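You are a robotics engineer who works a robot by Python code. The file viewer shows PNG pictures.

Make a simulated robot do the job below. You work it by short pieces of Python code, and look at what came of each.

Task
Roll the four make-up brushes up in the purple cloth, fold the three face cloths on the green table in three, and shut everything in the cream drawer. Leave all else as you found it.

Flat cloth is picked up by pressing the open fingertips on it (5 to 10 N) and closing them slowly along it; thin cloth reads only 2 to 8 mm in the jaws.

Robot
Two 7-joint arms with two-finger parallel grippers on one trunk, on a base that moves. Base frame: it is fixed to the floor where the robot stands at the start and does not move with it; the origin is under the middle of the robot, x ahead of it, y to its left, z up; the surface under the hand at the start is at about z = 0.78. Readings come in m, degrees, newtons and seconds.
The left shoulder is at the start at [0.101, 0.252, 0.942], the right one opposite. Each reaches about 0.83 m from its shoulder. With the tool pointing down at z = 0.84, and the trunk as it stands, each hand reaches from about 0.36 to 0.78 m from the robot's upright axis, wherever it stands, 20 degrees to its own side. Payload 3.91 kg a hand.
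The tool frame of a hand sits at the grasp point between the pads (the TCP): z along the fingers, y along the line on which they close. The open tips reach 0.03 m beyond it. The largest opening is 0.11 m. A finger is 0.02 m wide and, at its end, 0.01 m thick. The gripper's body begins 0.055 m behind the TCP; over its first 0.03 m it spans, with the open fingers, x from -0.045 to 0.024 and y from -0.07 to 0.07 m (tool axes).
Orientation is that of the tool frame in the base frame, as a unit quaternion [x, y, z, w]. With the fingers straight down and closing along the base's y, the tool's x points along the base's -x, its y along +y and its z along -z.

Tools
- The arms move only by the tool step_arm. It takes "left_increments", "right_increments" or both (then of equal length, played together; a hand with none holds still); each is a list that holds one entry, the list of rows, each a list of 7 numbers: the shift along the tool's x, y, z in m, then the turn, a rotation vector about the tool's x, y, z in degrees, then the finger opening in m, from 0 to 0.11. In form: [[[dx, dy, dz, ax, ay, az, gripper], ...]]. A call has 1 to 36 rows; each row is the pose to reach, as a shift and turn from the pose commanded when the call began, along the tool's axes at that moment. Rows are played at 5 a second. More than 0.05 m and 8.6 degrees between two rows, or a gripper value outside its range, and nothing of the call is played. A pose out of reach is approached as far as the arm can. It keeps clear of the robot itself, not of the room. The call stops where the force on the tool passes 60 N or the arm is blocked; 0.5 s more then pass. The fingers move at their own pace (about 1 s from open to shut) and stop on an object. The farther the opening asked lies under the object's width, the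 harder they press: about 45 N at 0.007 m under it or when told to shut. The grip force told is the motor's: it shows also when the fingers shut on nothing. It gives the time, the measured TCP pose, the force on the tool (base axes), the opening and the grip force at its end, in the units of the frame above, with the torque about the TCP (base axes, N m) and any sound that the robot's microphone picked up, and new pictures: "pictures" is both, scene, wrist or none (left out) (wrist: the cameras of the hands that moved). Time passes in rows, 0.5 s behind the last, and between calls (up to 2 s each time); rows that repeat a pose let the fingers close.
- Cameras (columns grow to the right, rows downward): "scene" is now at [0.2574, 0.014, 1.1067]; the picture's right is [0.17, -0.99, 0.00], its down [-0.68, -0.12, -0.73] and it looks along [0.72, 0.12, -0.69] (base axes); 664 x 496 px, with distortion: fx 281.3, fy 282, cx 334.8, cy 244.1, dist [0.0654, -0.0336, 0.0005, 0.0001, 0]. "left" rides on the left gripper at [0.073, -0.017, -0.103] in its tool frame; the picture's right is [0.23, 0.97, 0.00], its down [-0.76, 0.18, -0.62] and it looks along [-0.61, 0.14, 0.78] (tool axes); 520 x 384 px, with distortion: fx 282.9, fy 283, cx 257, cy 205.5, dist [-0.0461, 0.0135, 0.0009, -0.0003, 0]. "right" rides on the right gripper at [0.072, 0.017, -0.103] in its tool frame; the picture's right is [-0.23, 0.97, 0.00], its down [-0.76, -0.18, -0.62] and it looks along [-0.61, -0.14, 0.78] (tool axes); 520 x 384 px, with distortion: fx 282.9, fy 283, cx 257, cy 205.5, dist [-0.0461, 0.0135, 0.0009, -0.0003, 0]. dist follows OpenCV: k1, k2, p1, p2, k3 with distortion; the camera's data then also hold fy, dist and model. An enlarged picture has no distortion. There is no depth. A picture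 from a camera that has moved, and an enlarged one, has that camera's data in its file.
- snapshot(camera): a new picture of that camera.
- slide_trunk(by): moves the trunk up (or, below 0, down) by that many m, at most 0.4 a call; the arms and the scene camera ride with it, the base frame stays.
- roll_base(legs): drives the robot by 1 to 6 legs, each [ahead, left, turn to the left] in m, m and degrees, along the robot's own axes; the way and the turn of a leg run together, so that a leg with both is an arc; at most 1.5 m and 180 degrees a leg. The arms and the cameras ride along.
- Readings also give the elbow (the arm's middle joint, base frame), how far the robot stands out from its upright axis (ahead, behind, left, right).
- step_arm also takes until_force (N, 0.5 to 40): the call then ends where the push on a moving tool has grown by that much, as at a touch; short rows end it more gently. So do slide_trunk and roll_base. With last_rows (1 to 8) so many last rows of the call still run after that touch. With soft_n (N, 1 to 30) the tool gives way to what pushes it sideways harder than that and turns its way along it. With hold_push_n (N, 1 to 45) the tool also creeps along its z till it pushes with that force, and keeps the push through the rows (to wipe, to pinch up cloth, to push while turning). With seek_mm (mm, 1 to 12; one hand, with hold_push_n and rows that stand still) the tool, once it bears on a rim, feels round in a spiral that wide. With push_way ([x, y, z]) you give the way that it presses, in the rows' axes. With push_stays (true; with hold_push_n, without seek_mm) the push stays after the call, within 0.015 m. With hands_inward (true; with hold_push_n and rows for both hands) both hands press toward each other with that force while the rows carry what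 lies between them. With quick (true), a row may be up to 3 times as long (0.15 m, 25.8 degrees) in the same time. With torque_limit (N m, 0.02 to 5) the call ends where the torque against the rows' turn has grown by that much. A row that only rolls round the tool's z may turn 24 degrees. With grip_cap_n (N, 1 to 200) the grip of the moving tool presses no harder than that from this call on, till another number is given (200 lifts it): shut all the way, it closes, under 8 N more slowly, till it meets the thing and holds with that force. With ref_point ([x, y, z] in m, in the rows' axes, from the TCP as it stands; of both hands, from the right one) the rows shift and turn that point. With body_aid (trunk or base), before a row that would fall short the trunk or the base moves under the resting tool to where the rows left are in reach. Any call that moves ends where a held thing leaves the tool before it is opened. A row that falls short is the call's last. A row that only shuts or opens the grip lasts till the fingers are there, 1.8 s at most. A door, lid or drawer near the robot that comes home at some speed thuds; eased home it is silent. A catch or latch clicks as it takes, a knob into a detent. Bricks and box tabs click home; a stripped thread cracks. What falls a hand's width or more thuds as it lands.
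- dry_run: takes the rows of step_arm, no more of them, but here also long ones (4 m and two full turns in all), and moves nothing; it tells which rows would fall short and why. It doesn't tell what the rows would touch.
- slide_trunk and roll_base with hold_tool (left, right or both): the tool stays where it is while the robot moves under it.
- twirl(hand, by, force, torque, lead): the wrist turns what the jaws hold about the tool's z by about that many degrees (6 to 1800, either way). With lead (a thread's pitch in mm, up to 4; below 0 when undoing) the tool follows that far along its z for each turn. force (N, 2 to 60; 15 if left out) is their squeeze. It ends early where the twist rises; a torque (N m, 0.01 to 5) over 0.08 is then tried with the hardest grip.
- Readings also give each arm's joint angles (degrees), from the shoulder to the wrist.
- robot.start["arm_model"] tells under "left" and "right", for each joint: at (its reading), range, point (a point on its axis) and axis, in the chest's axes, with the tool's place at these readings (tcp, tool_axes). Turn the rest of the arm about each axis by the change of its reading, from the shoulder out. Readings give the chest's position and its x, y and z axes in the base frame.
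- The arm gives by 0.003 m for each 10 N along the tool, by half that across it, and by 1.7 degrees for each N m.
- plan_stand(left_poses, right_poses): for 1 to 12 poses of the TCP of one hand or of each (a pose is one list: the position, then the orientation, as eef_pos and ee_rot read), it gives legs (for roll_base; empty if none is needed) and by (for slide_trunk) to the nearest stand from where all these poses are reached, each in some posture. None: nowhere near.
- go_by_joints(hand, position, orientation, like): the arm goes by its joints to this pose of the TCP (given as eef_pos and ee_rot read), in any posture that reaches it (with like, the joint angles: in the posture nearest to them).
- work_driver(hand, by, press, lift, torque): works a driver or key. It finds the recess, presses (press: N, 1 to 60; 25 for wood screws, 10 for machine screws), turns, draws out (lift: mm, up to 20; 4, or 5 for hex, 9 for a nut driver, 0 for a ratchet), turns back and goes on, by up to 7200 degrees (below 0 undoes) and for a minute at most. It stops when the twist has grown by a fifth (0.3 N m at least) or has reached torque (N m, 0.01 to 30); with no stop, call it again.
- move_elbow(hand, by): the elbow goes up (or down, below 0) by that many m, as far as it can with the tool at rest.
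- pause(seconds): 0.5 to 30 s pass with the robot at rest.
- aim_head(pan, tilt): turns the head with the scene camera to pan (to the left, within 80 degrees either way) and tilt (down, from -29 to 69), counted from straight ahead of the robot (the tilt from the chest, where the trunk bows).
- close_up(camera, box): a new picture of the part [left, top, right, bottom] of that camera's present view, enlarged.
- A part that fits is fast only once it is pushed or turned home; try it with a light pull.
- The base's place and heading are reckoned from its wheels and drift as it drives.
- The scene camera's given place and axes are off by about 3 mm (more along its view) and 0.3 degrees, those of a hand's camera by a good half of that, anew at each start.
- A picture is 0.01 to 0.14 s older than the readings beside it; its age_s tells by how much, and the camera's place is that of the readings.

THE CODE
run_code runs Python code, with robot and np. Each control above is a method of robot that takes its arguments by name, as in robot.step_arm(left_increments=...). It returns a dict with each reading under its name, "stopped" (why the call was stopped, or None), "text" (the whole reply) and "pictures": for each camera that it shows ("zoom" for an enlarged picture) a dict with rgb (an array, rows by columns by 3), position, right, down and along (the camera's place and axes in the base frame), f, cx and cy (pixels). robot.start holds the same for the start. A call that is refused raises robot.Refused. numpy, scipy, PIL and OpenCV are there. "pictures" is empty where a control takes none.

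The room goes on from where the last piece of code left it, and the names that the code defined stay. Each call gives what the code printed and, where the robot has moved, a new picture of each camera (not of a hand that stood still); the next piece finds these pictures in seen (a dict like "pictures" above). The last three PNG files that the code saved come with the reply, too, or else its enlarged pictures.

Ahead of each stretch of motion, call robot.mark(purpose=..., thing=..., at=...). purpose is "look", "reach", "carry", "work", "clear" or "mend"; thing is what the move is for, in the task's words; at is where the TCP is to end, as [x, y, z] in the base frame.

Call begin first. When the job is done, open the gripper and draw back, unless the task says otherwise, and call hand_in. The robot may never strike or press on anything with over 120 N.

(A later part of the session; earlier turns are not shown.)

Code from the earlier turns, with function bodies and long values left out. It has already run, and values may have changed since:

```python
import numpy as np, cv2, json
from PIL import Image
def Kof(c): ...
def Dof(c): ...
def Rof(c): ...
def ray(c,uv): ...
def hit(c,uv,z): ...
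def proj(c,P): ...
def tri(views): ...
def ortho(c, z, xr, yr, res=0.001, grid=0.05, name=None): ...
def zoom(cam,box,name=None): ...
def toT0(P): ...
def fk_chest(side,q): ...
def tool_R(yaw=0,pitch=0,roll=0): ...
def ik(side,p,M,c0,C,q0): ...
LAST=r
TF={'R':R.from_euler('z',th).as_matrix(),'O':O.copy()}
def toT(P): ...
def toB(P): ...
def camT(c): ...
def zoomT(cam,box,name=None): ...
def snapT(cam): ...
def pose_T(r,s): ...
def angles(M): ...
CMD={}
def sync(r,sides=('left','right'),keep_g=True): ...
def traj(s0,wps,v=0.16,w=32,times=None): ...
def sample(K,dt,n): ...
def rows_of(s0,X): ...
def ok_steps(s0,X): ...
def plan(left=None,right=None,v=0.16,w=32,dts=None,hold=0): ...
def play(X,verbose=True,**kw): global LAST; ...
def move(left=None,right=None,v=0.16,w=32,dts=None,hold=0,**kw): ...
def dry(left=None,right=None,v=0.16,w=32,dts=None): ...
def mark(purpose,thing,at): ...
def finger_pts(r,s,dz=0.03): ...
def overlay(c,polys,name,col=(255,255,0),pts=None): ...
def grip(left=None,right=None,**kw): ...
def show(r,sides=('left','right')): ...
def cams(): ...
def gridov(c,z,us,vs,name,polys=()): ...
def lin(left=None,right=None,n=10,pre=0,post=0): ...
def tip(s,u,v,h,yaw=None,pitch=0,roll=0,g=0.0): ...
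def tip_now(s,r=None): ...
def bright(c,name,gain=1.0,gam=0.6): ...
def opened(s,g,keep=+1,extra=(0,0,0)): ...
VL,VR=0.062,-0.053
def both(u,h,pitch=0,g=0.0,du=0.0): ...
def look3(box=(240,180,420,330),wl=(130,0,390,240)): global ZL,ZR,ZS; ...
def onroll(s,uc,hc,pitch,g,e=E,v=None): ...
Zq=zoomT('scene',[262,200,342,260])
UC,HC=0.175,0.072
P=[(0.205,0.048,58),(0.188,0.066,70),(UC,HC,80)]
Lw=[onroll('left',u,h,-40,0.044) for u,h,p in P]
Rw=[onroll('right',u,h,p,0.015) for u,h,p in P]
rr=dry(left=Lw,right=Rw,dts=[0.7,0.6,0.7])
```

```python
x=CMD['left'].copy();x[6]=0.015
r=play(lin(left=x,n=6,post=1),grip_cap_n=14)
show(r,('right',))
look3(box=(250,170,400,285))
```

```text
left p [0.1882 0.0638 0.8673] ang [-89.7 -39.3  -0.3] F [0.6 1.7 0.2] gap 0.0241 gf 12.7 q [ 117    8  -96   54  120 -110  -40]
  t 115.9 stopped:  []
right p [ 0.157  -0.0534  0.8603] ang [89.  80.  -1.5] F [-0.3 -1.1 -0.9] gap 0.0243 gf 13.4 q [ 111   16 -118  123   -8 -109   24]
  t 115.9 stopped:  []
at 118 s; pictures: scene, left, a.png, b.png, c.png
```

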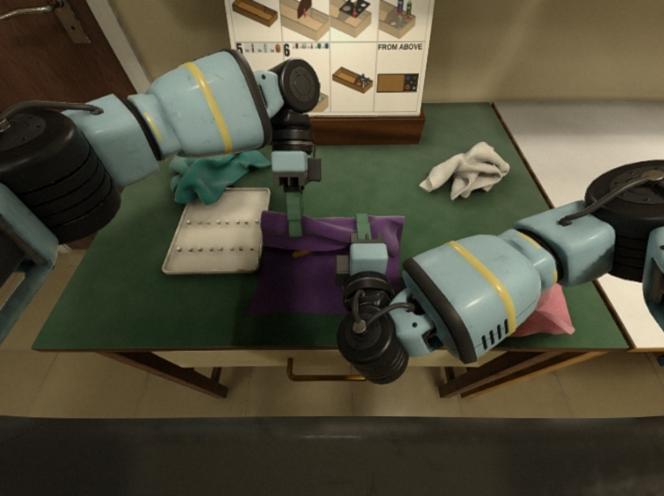

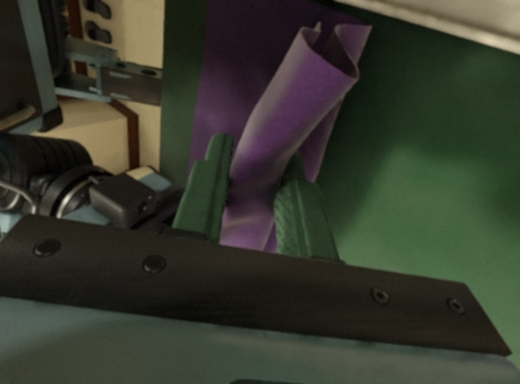

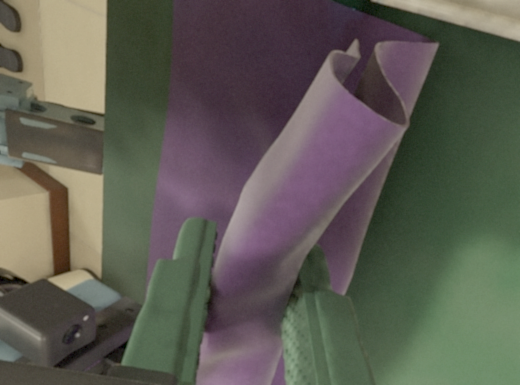

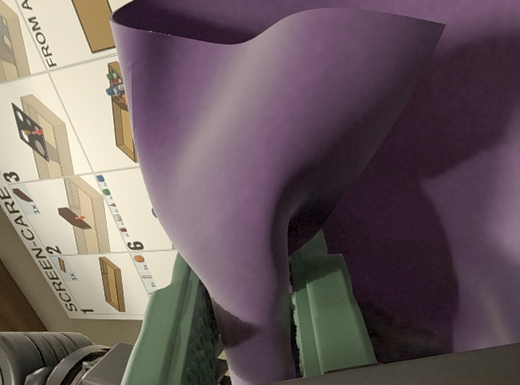

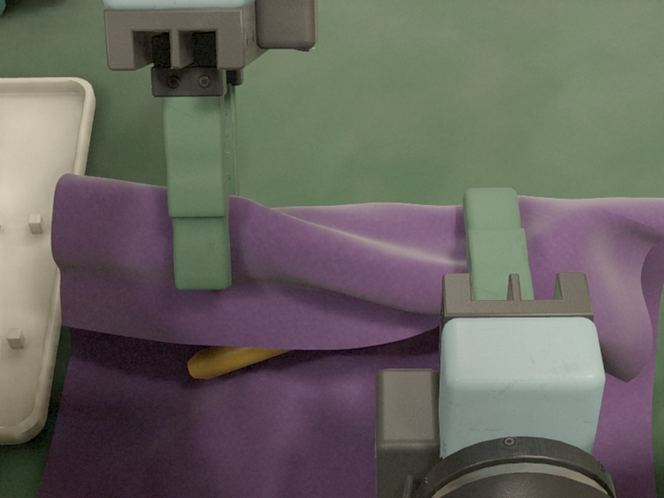

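```python
print('yellow end',hit(ZS,(193,368),0.787))
P=[(0.176,0.054,65,-30),(0.193,0.035,45,-14),(0.210,0.023,25,0)]
Lw=[onroll('left',0.175,0.072,-40,0.05)]+[onroll('left',u,h,pl,0.06) for u,h,p,pl in P]
Rw=[CMD['right'].copy()]+[onroll('right',u,h,p,0.015) for u,h,p,pl in P]
mark('mend','brushes in the purple cloth',Rw[-1])
r=move(left=Lw,right=Rw,dts=[0.5,0.9,0.8,1.0])
look3(box=(250,170,420,298))
```

```text
yellow end [0.165  0.0731 0.787 ]
left p [0.2108 0.0638 0.8237] ang [-89.7   0.9   0.3] F [0.6 0.6 0.7] gap 0.0576 gf 0.0 q [ 122   20 -103   88   91  -78  -22]
right p [ 0.2023 -0.0536  0.8255] ang [90.1 25.2 -0.2] F [-0.9 -0.2 -0.9] gap 0.0239 gf 12.9 q [113  22 -94 105  55 -83  -4]
  t 123.3 stopped:  []
at 123 s; pictures: scene, right, left, a.png, b.png, c.png
```

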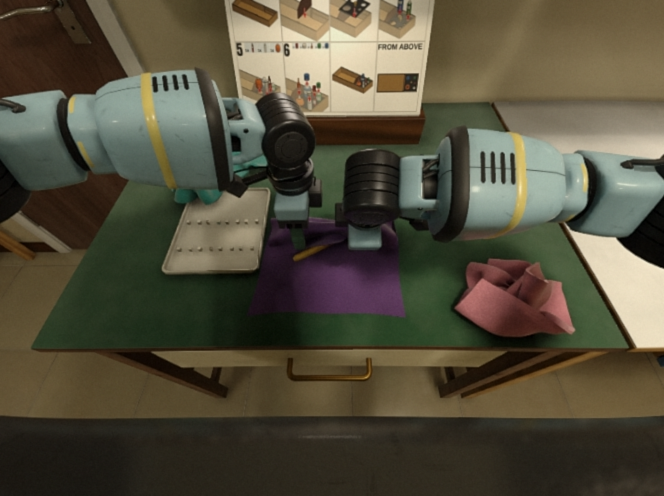

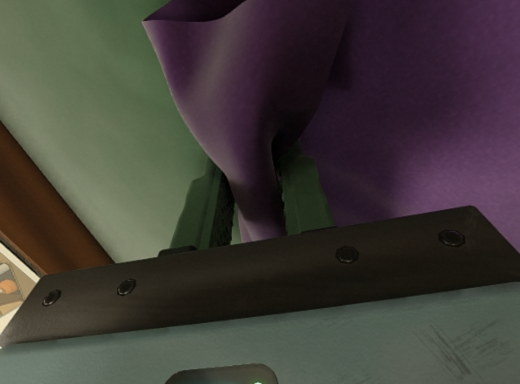

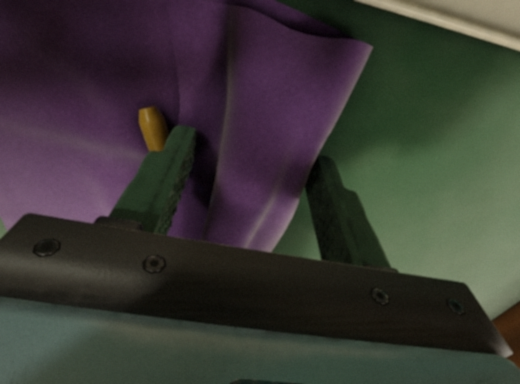

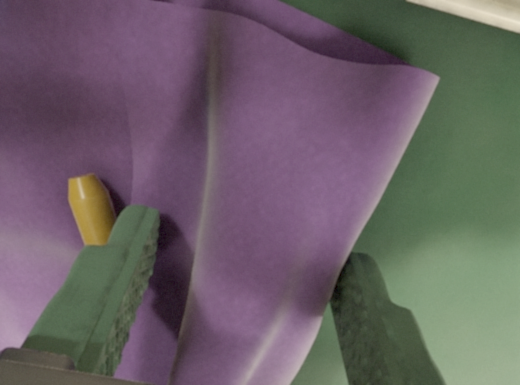

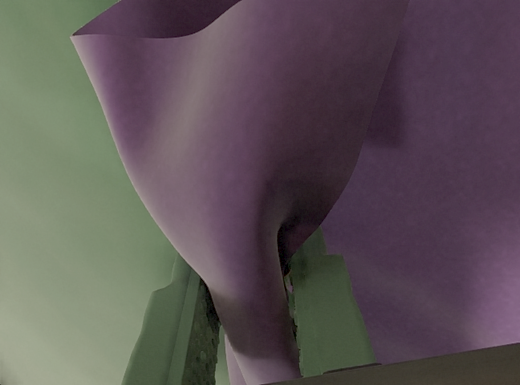

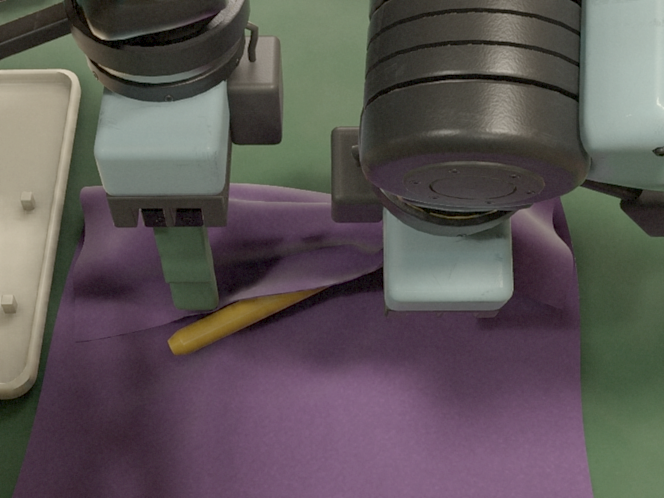

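```python
Rw=[onroll('right',0.220,0.019,10,0.015),onroll('right',0.226,0.0135,0,0.015)]
Lw=[tip('left',0.203,VL,0.024,g=0.085),tip('left',0.197,VL,0.022,g=0.10)]
mark('mend','yellow make-up brush',tip('left',0.222,VL,0.003))
r=move(left=Lw,right=Rw,dts=[0.6,0.6])
r=move(left=[tip('left',0.197,VL,0.0035,g=0.10)],right=[onroll('right',0.223,0.0135,0,0.046)],dts=[0.8])
look3(box=(250,170,420,298),wl=(60,0,420,260))
```

```text
!! off left [0.0049 0.002  0.0017]
!! off right [-0.0032  0.0015  0.0003]
left p [0.2019 0.064  0.8347] ang [-89.4   1.6   0. ] F [10.5 -0.2  1.2] gap 0.0985 gf 0.1 q [ 124   21 -102   91   90  -78  -19]
right p [ 0.2238 -0.0515  0.8193] ang [92.2 -0.  -0.5] F [-10.    1.5   2.6] gap 0.0315 gf 20.5 q [112  15 -89  80  82 -88 -28]
  t 125.0 stopped:  []
left p [0.1975 0.0631 0.8138] ang [-89.7   1.    0.2] F [-0.2  0.4  0.4] gap 0.0998 gf 0.1 q [ 122   20 -103   91   89  -77  -19]
right p [ 0.2244 -0.0533  0.8187] ang [89.6  0.  -0.4] F [ 0.1  0.1 -0.2] gap 0.0458 gf 0.2 q [112  15 -88  80  81 -88 -25]
  t 127.2 stopped:  []
at 127 s; pictures: scene, right, left, a.png, b.png, c.png
```

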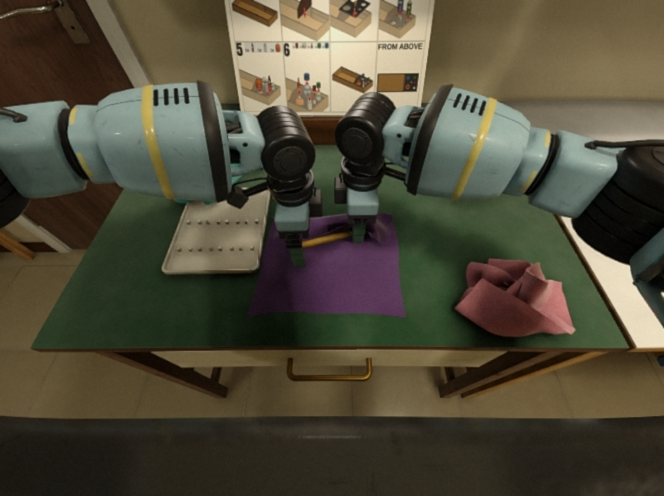

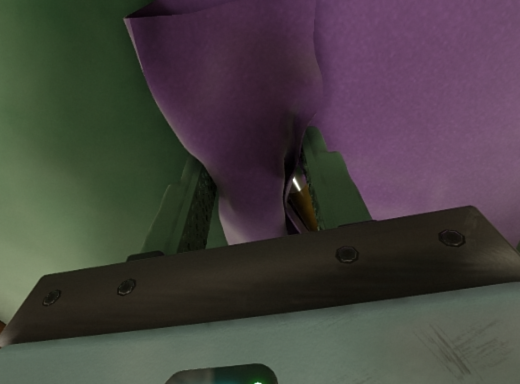

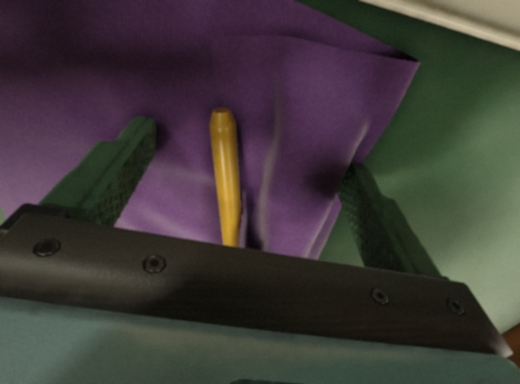

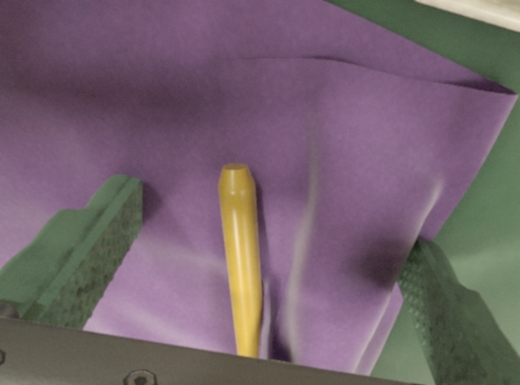

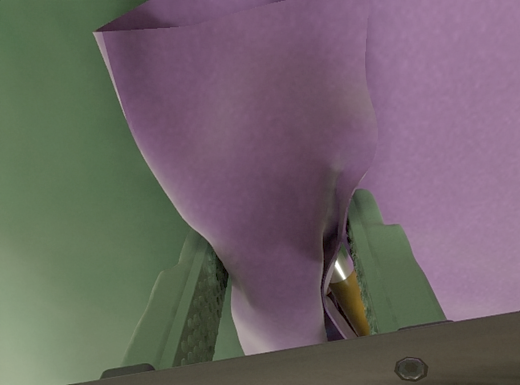

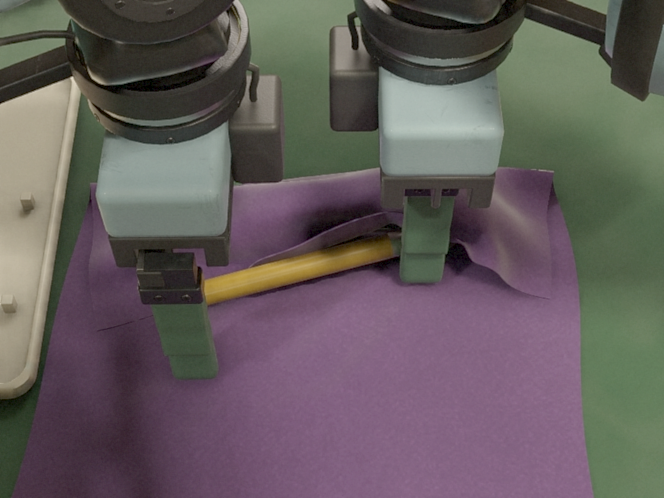

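```python
c=cams()
p1=hit(c['left'],(222,112),0.789);p2=hit(c['left'],(231,243),0.789);print(p1,p2,hit(ZS,(210,291),0.789),hit(ZS,(395,246),0.789))
d=(p1-p2)/np.linalg.norm(p1-p2);ang=np.degrees(np.arctan2(-d[0],d[1]));print(ang)
pg=p2+d*((0.058-p2[1])/d[1]);print(pg)
Lw=[tip('left',0.197,VL,0.032,g=0.10),tip('left',pg[0],pg[1],0.030,yaw=-90+ang,g=0.026)]
Rw=[tip('right',0.224,VR,0.035,g=0.05),tip('right',0.215,VR-0.01,0.055,g=0.04)]
mark('mend','yellow make-up brush',Lw[-1])
r=move(left=Lw,right=Rw,dts=[0.7,1.0])
look3(box=(250,170,420,298),wl=(100,0,420,240))
```

```text
[0.176  0.0856 0.789 ] [0.1951 0.0017 0.789 ] [0.1868 0.054  0.789 ] [ 0.2147 -0.0387  0.789 ]
12.839175658424796
[0.1823 0.058  0.789 ]
left p [0.1825 0.0589 0.8405] ang [-76.9   0.7   0.4] F [ 0.1  0.4 -0.2] gap 0.0818 gf 0.0 q [ 124   21 -102   95   91  -79   -4]
right p [ 0.2156 -0.0635  0.8701] ang [89.6  0.  -0.4] F [ 0.2  0.5 -0.3] gap 0.0399 gf 0.0 q [116  18 -85  85  84 -93 -23]
  t 129.6 stopped:  []
at 132 s; pictures: scene, right, left, a.png, b.png, c.png
```

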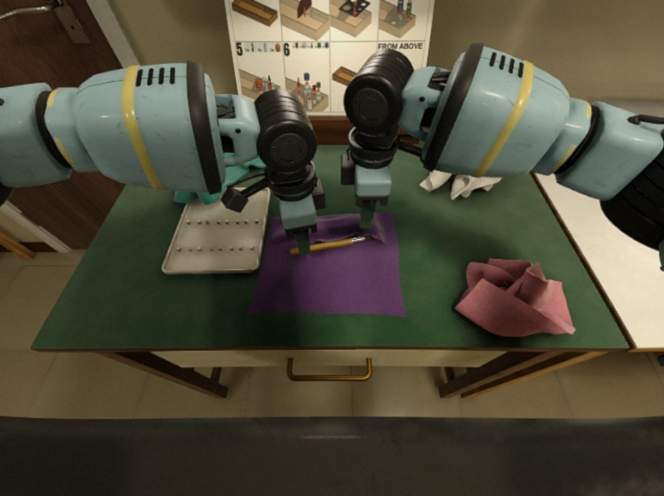

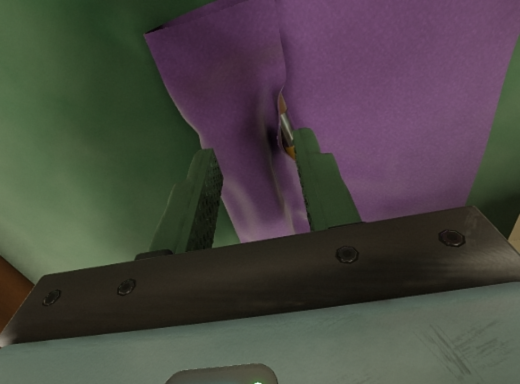

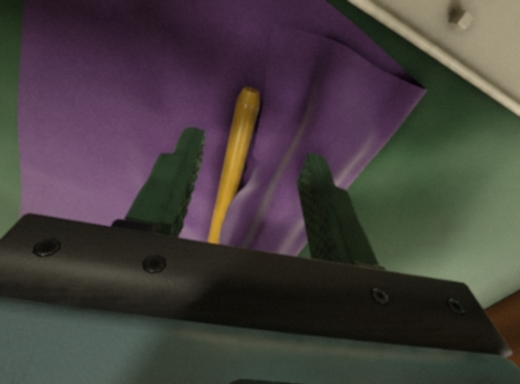

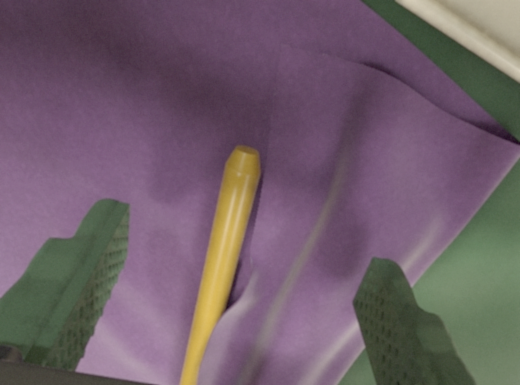

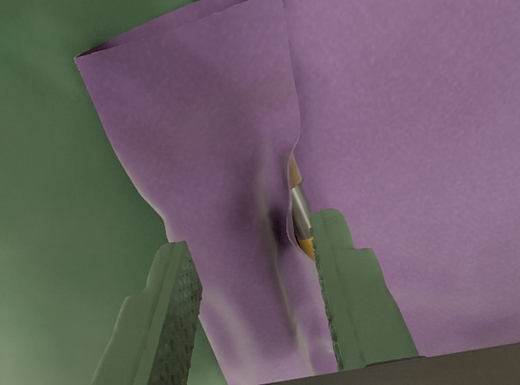

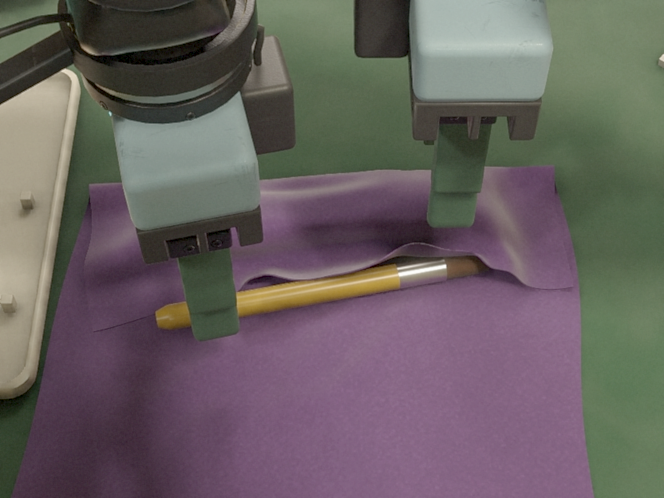

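```python
Zr=zoomT('right',[240,70,340,230]);bright(Zr,'a.png',1.1,0.55)
Zl=zoomT('left',[190,130,300,245]);bright(Zl,'b.png',1.1,0.55)
Zs=zoomT('scene',[300,215,390,265]);bright(Zs,'c.png',1.1,0.55)
print(robot.snapshot(camera='left')['left_finger_gap'] if 'left_finger_gap' in robot.snapshot(camera='left') else '')
```

```text
at 133 s; pictures: a.png, b.png, c.png
```

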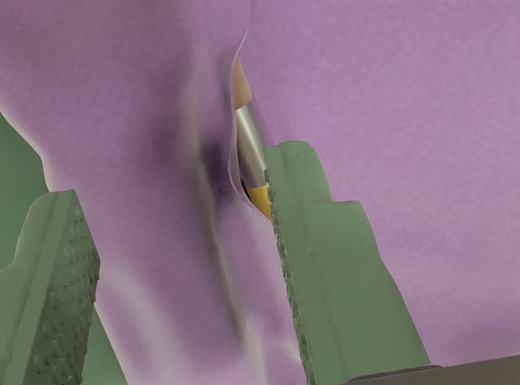

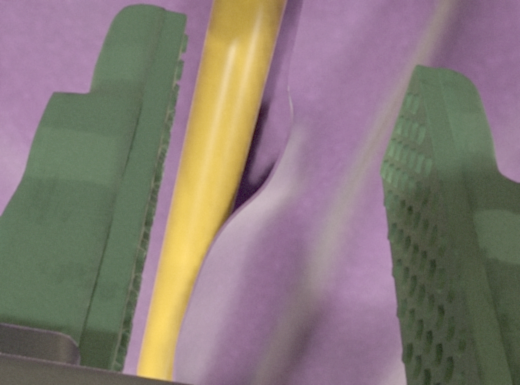

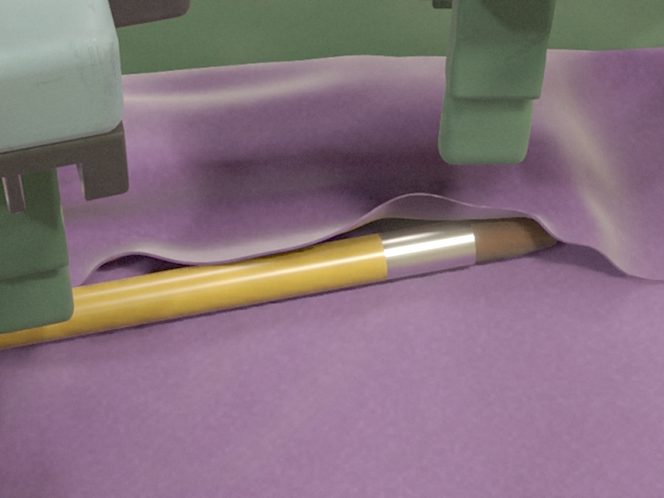

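```python
Lw=[tip('left',0.206,VL,0.028,g=0.082),tip('left',0.206,VL,0.003,g=0.082)]
Rw=[tip('right',0.224,VR,0.030,g=0.074),tip('right',0.224,VR,0.003,g=0.074)]
mark('mend','brushes in the purple cloth',tip('left',0.222,VL,0.003))
r=move(left=Lw,right=Rw,dts=[1.0,0.9],grip_cap_n=30)
r=play(lin(left=tip('left',0.222,VL,0.003,g=0.053),right=tip('right',0.225,VR,0.003,g=0.053),n=8,post=1))
look3(box=(250,170,420,298),wl=(100,0,420,240))
```

```text
left p [0.2066 0.0629 0.8136] ang [-89.7   1.1   0.3] F [0.4 0.2 0.2] gap 0.0813 gf 0.0 q [ 121   20 -102   88   89  -78  -21]
right p [ 0.2247 -0.0537  0.8174] ang [89.7 -0.1 -0.4] F [0.  0.1 0. ] gap 0.0738 gf 0.0 q [112  15 -88  80  81 -88 -25]
  t 135.5 stopped:  []
left p [0.2229 0.0631 0.8144] ang [-89.7   0.9   0.2] F [-0.1  0.1  0. ] gap 0.0534 gf 0.3 q [ 121   18 -103   84   90  -77  -24]
right p [ 0.2253 -0.0537  0.8177] ang [89.7 -0.  -0.5] F [ 0.2  0.1 -0.1] gap 0.0529 gf 0.0 q [112  15 -88  80  81 -88 -25]
  t 137.4 stopped:  []
at 140 s; pictures: scene, right, left, a.png, b.png, c.png
```

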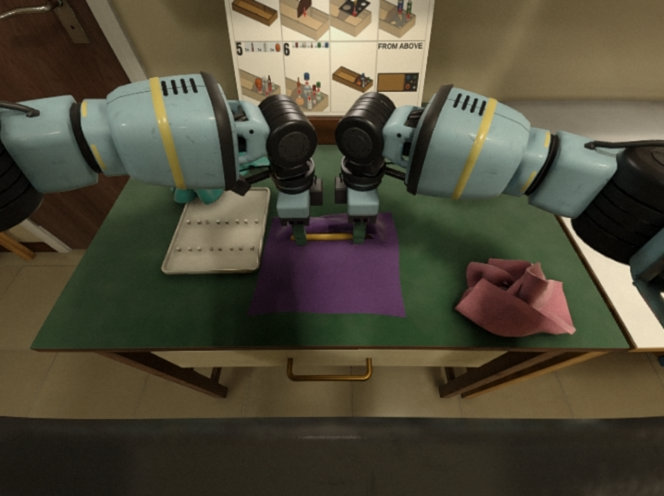

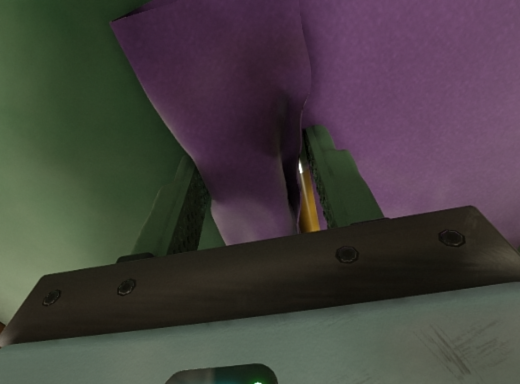

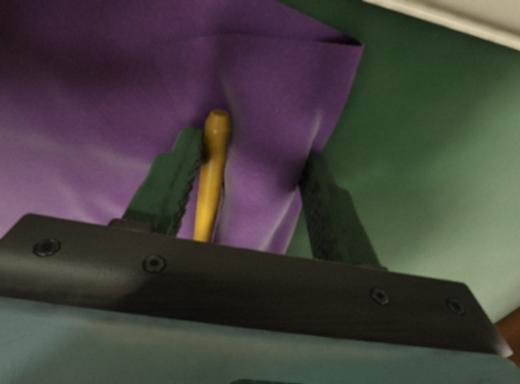

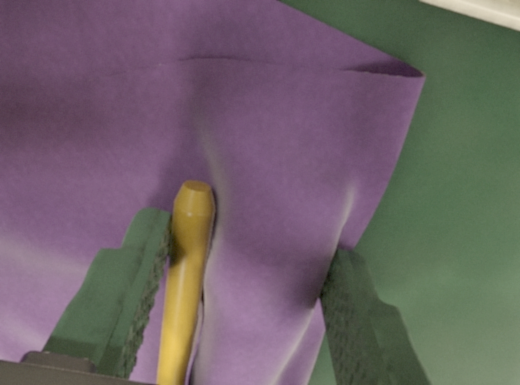

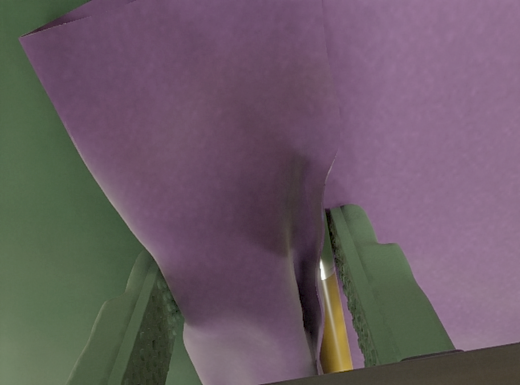

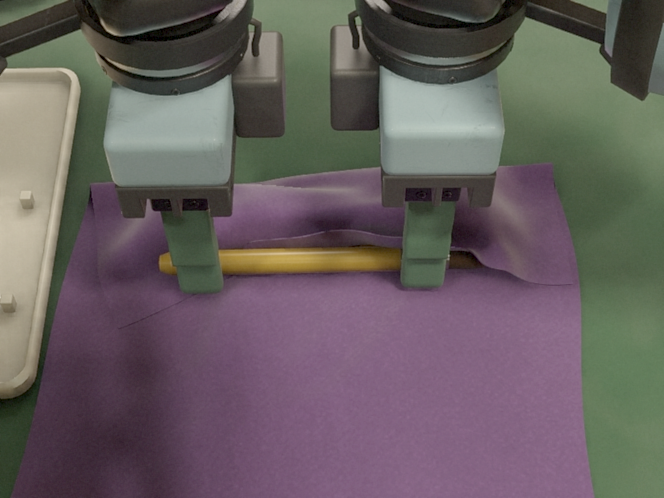

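```python
mark('work','brushes in the purple cloth',tip('left',0.226,VL,0.003))
r=play(lin(left=tip('left',0.226,VL,0.003,g=0.040),right=tip('right',0.228,VR,0.003,g=0.040),n=4,post=1))
look3(box=(250,170,420,298),wl=(100,0,420,240))
```

```text
left p [0.2264 0.0635 0.814 ] ang [-89.6   1.    0.2] F [0.5 0.3 0.3] gap 0.04 gf 2.4 q [ 121   18 -103   83   90  -77  -24]
right p [ 0.2287 -0.0538  0.8178] ang [89.7 -0.  -0.5] F [-0.3  0.1  0.1] gap 0.0394 gf 2.3 q [112  15 -88  79  81 -88 -26]
  t 147.6 stopped:  []
at 148 s; pictures: scene, right, left, a.png, b.png, c.png
```

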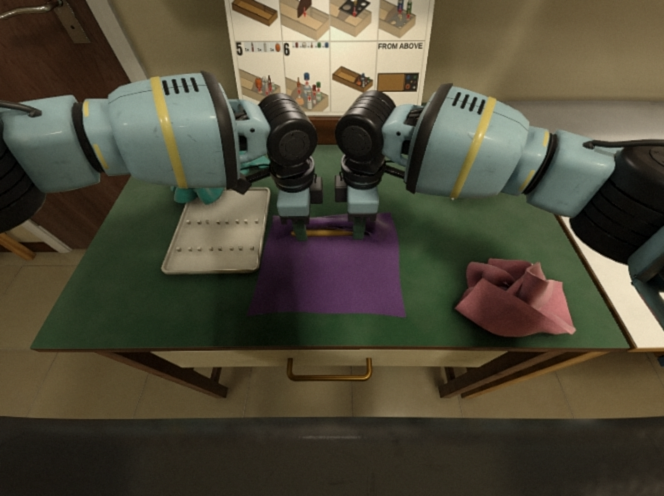

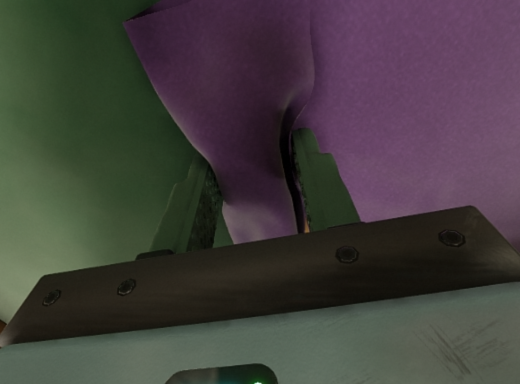

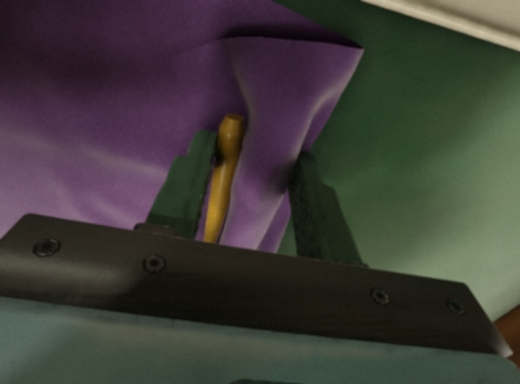

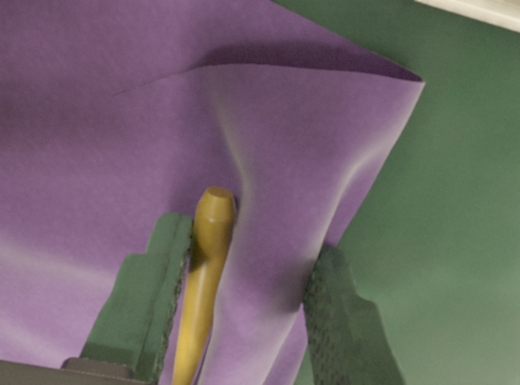

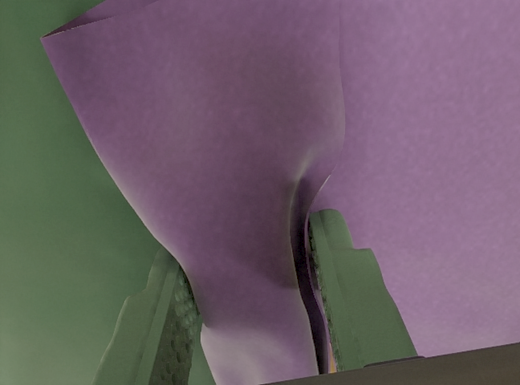

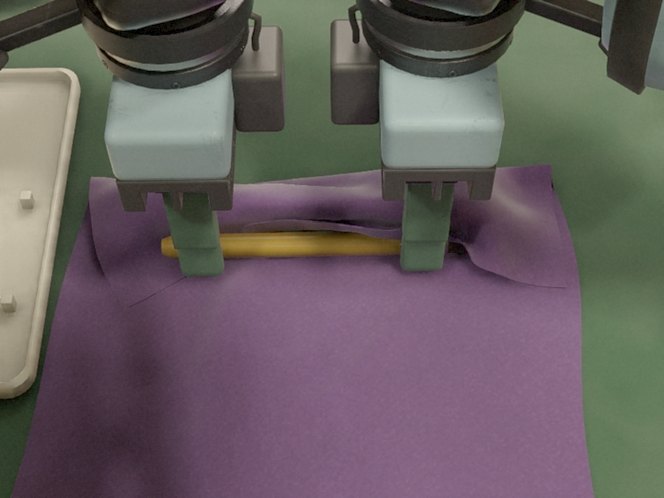

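```python
c=cams();print(hit(c['scene'],(285,313.5),0.781),hit(c['scene'],(372,314.5),0.781))
mark('reach','purple cloth',tip('left',0.066,0.078,0.02))
Lw=[tip('left',0.226,VL,0.005,g=0.048),tip('left',0.22,VL,0.04,g=0.05),tip('left',0.12,0.074,0.045,g=0.03),tip('left',0.066,0.078,0.02,g=0.028)]
Rw=[tip('right',0.228,VR,0.005,g=0.048),tip('right',0.222,VR,0.04,g=0.05),tip('right',0.12,-0.068,0.045,g=0.03),tip('right',0.066,-0.072,0.02,g=0.028)]
r=move(left=Lw,right=Rw,dts=[0.4,0.6,0.8,0.8])
Zl=snapT('left');Zr=snapT('right')
a=ortho(Zl,0.7805,(-0.01,0.21),(-0.05,0.2),0.0005,grid=0.02);b=ortho(Zr,0.7845,(-0.01,0.21),(-0.2,0.05),0.0005,grid=0.02)
Image.fromarray(np.hstack([a,b])).save('a.png')
ZS=zoomT('scene',[250,180,420,308]);bright(ZS,'b.png')
```

```text
[0.0522 0.0775 0.781 ] [ 0.0502 -0.0682  0.781 ]
left p [0.0665 0.0782 0.8286] ang [-89.6   1.2   0.1] F [ 0.1  0.1 -0.1] gap 0.0289 gf 0.1 q [ 125   28 -105  122   84  -78    4]
right p [ 0.066  -0.0717  0.8349] ang [89.7 -0.  -0.3] F [ 0.4  0.2 -0.2] gap 0.0274 gf 0.1 q [111  26 -88 119  80 -92   2]
  t 150.7 stopped:  []
at 151 s; pictures: scene, right, left, a.png, b.png
```

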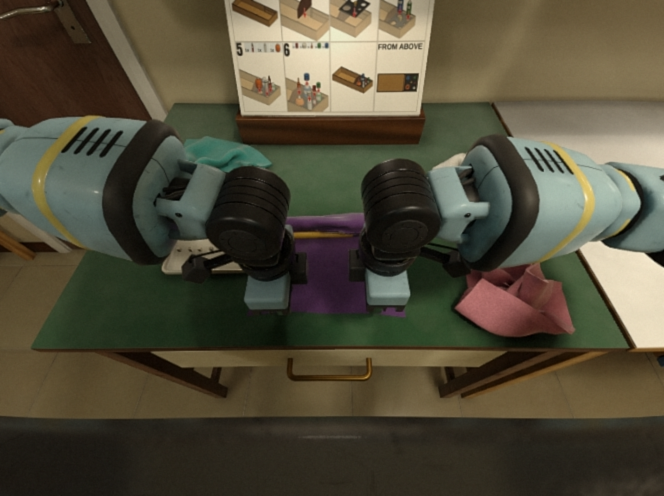

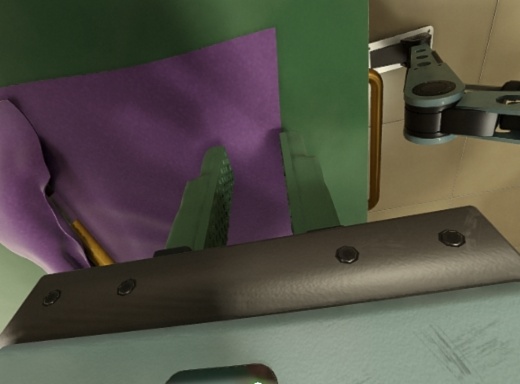

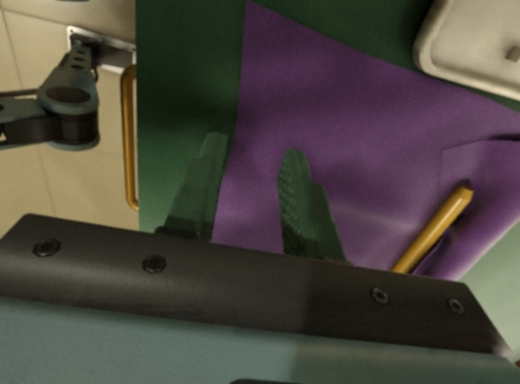

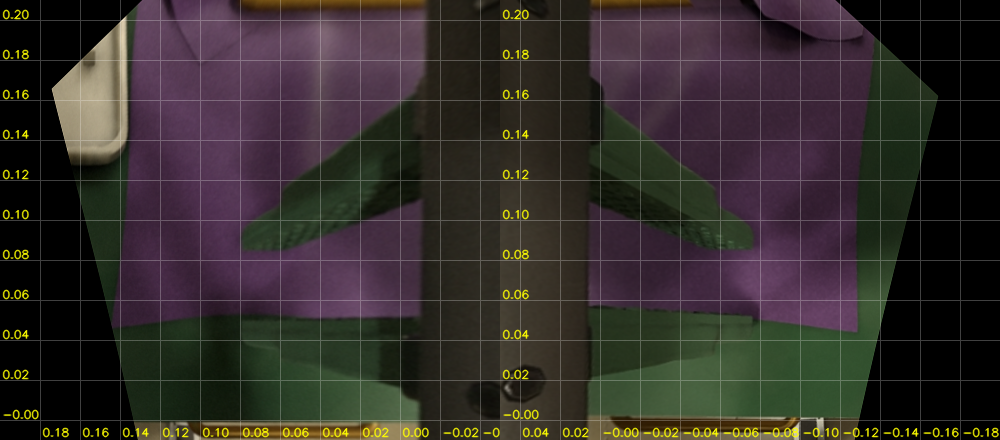

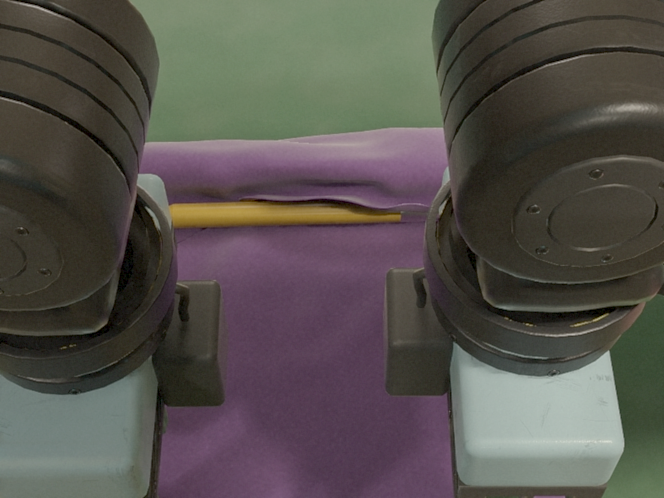

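```python
sync(LAST)
mark('work','purple cloth',tip('left',0.08,0.078,0.0))
r=move(left=[tip('left',0.069,0.078,0.0015,g=0.028)],right=[tip('right',0.067,-0.072,0.0015,g=0.028)],dts=[0.8])
r=play(lin(left=tip('left',0.080,0.078,0.0015,g=0.0),right=tip('right',0.078,-0.072,0.0015,g=0.0),n=7,pre=4,post=2),hold_push_n=6)
```

```text
left p [0.0691 0.0783 0.8124] ang [-90.   -0.2   0.1] F [-0.1  0.2  0.1] gap 0.0289 gf 0.0 q [ 123   28 -106  120   84  -77    2]
right p [ 0.067  -0.072   0.8171] ang [89.7 -0.  -0.3] F [ 0.1  0.2 -0.3] gap 0.0274 gf 0.0 q [109  26 -90 118  78 -91   2]
  t 151.9 stopped:  []
left p [0.0787 0.0778 0.8096] ang [-89.8  -0.3   0.2] F [-2.5  1.1  7.2] gap 0.002 gf 27.9 q [ 122   28 -105  117   84  -77    0]
right p [ 0.0777 -0.072   0.8134] ang [90.3 -0.  -0. ] F [-1.9  0.6  4.7] gap 0.0017 gf 28.0 q [108  26 -90 116  77 -90  -1]
  t 154.9 stopped:  []
at 155 s; pictures: scene, right, left
```

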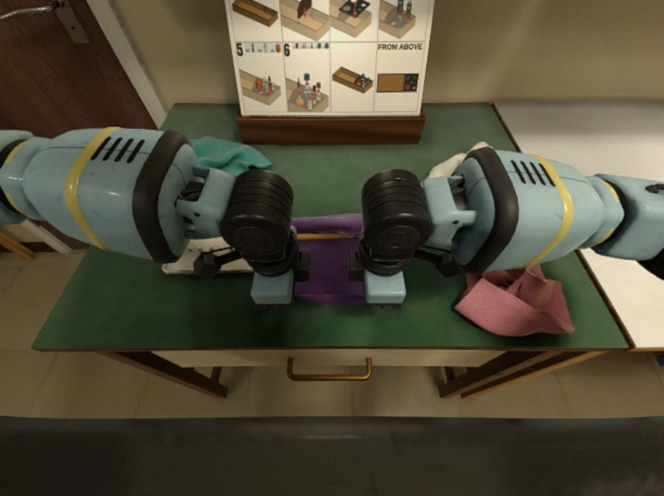

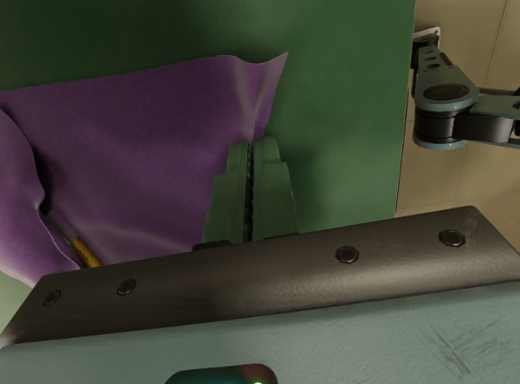

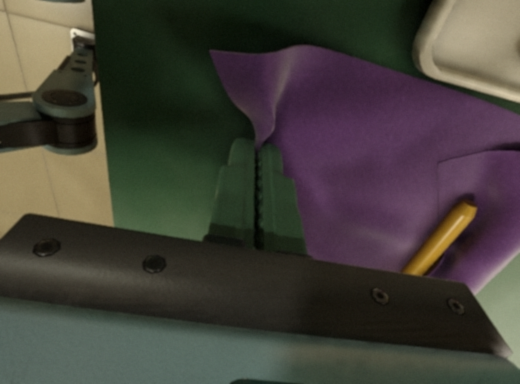

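```python
def unload(r,sides=('left','right')):
    for s in sides:
        p,M=pose_T(r,s);F=np.array(r[s+'_force'])@TF['R'];CMD[s][:3]=p-F*np.array([0.0003,0.0003,0.00045])
unload(LAST)
path=[(0.088,0.03,0),(0.135,0.062,-5),(0.21,0.072,-10),(0.28,0.055,-12),(0.316,0.022,-12)]
Lw=[tip('left',u,0.0775,h,pitch=p) for u,h,p in path];Rw=[tip('right',u-0.001,-0.0715,h,pitch=p) for u,h,p in path]
rr=dry(left=Lw,right=Rw)
mark('work','purple cloth',Lw[-1])
r=move(left=Lw,right=Rw,dts=[0.7,0.6,0.7,0.8,1.0])
look3(box=(250,160,420,288),wl=(100,0,480,285))
```

```text
12 rows; left hand would fall short: row 12 (row 12: the arm is stretched; short by 0.004 m and 0.0 degrees; the last pose is in reach with the trunk moved by -0.05 m; with body_aid the robot looks for a place from which the rows are in reach)
right hand would fall short: row 12 (row 12: the arm is stretched; short by 0.009 m and 0.0 degrees; the last pose is in reach with the trunk moved by -0.05 m; with body_aid the robot looks for a place from which the rows are in reach)
!! off left [-0.0021  0.0005  0.0023]
!! off right [-0.0059  0.0001  0.0055]
left p [0.3201 0.078  0.8346] ang [-90.  -12.2   0.4] F [-0.3  0.3  0.1] gap 0.002 gf 27.0 q [117  -8 -97  14 100 -96 -67]
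right p [ 0.3154 -0.0714  0.8423] ang [ 90.2 -12.    0.1] F [ 0.3  0.  -0.2] gap 0.0017 gf 27.7 q [116 -14 -85   7  88 -97 -70]
  t 159.2 stopped:  ['right hand out of reach, approached as far as the arm can: row 18 (row 18: the arm is stretched; short by 0.005 m and 0.0 degrees)']
at 159 s; pictures: scene, right, left, a.png, b.png, c.png
```

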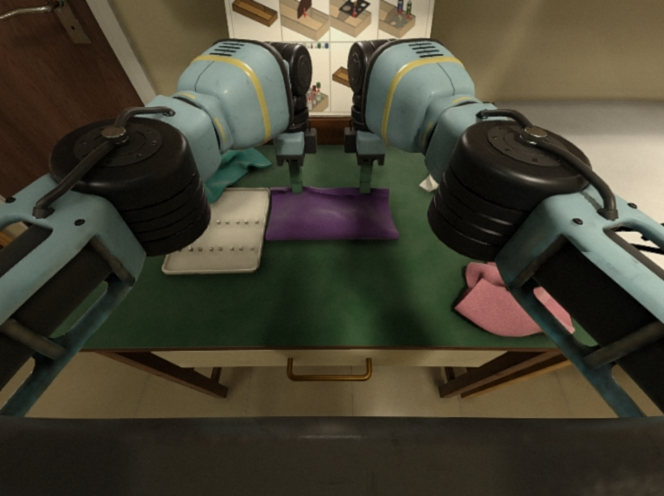

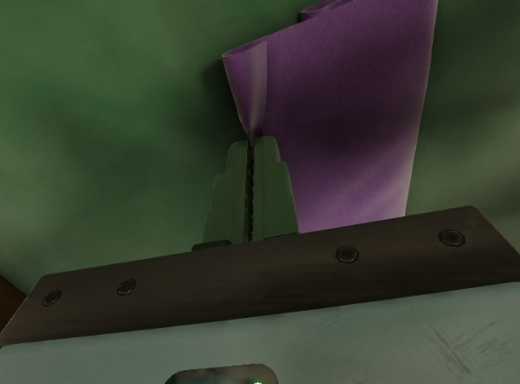

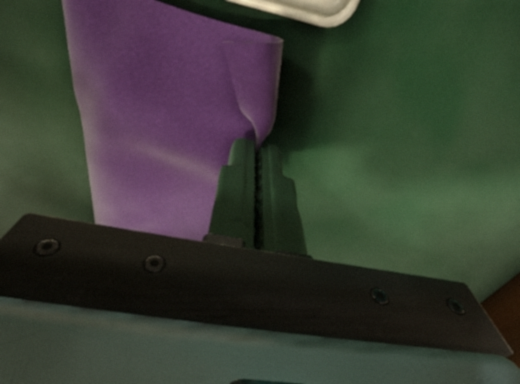

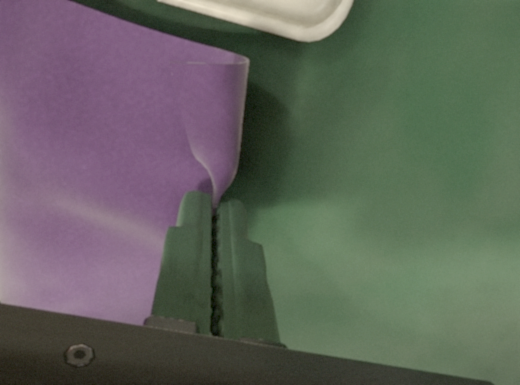

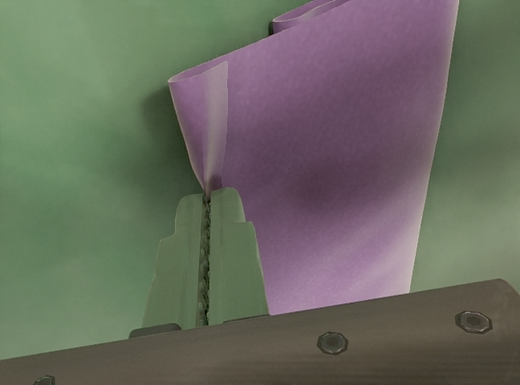

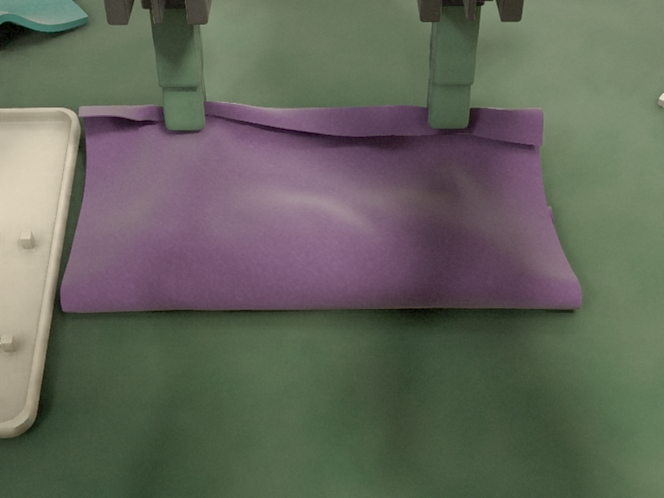

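```python
print(hit(ZS,(320,309),0.787),hit(ZS,(100,311),0.787),hit(ZS,(560,307),0.787),hit(ZS,(300,205),0.803),hit(ZS,(550,207),0.79))
c=cams()
for h in (0.785,0.792): print(hit(c['left'],(88,170),h),hit(c['right'],(413,170),h+0.004))
print(tip_now('left'),tip_now('right'))
```

```text
[ 0.201  -0.0004  0.787 ] [0.1999 0.1105 0.787 ] [ 0.2021 -0.1218  0.787 ] [0.2565 0.0101 0.803 ] [ 0.2664 -0.1236  0.79  ]
[0.1918 0.0161 0.785 ] [ 0.1955 -0.0124  0.789 ]
[0.1978 0.0221 0.792 ] [ 0.201  -0.0183  0.796 ]
[0.3137 0.0782 0.0243] [ 0.3091 -0.0714  0.0275]
at 159 s; pictures: none, as the robot has not moved
```

```python
sync(LAST)
Lw=[tip('left',0.329,0.0778,0.010,pitch=4)];Rw=[tip('right',0.326,-0.0714,0.010,pitch=4)]
mark('work','purple cloth',Lw[-1])
r=move(left=Lw,right=Rw,dts=[1.2])
look3(box=(250,160,420,288),wl=(60,0,440,285))
print(hit(ZS,(320,309),0.787))
```

```text
left p [0.3277 0.0775 0.8204] ang [-90.1   4.   -0.1] F [0.  0.2 0.3] gap 0.002 gf 27.7 q [ 120    9 -102   53   93  -76  -45]
right p [ 0.3237 -0.0719  0.8257] ang [89.8  4.2 -0.1] F [ 0.   0.1 -0.1] gap 0.0017 gf 28.1 q [114   7 -89  52  81 -83 -44]
  t 161.1 stopped:  []
[ 0.2009 -0.0005  0.787 ]
at 161 s; pictures: scene, right, left, a.png, b.png, c.png
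```

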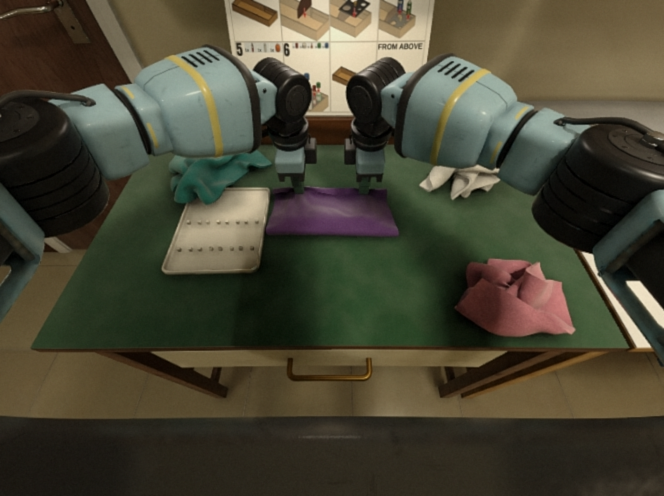

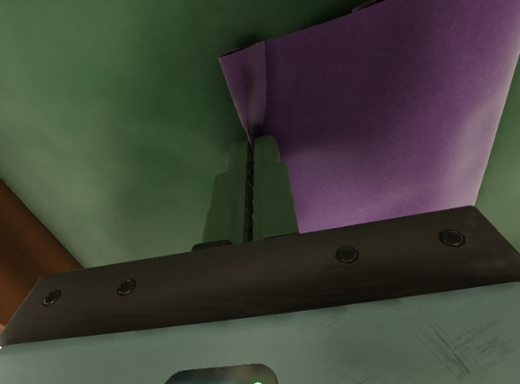

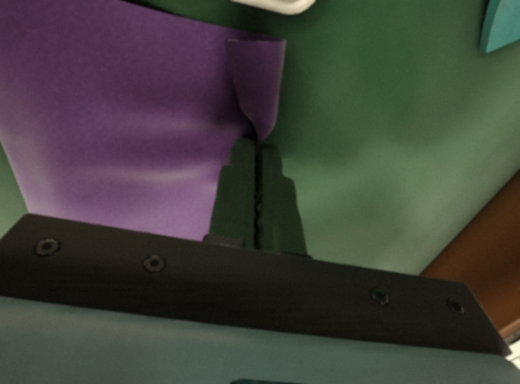

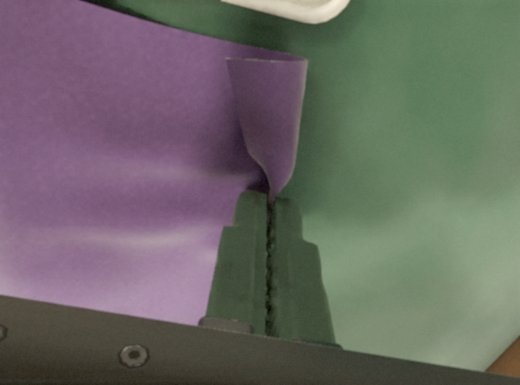

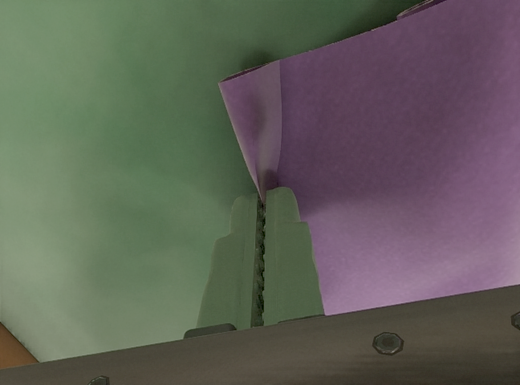

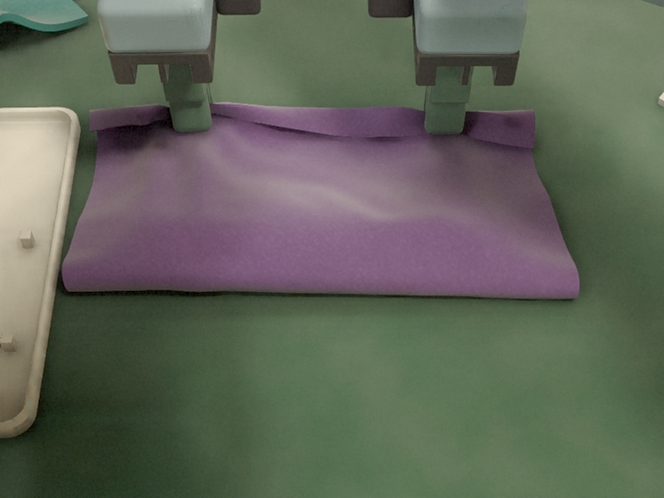

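```python
mark('reach','brushes in the purple cloth',tip('left',0.229,VL,0.03))
Lw=[tip('left',0.335,0.0778,0.011,pitch=4,g=0.022),tip('left',0.335,0.076,0.04,pitch=4,g=0.03),tip('left',0.27,0.068,0.055,g=0.055),tip('left',0.230,VL,0.04,g=0.064)]
Rw=[tip('right',0.332,-0.0714,0.011,pitch=4,g=0.022),tip('right',0.332,-0.069,0.04,pitch=4,g=0.03),tip('right',0.27,-0.06,0.055,g=0.055),tip('right',0.230,VR,0.04,g=0.064)]
r=move(left=Lw,right=Rw,dts=[0.6,0.5,0.6,0.7])
look3(box=(250,160,420,288),wl=(60,0,440,285))
Zl=snapT('left');Zr=snapT('right')
a=ortho(Zl,0.788,(0.16,0.38),(-0.05,0.2),0.0005,grid=0.02);b=ortho(Zr,0.792,(0.16,0.38),(-0.2,0.05),0.0005,grid=0.02)
Image.fromarray(np.hstack([a,b])).save('a.png')
```

```text
left p [0.2309 0.0624 0.8508] ang [-90.   -0.   -0.2] F [-0.1 -0.1  0. ] gap 0.064 gf 0.0 q [ 126   18 -103   82   96  -79  -26]
right p [ 0.2297 -0.0529  0.8558] ang [89.8  0.1 -0.2] F [ 0.4  0.4 -0.2] gap 0.0636 gf 0.0 q [116  15 -88  80  84 -90 -25]
  t 163.9 stopped:  []
at 164 s; pictures: scene, right, left, b.png, c.png, a.png
```

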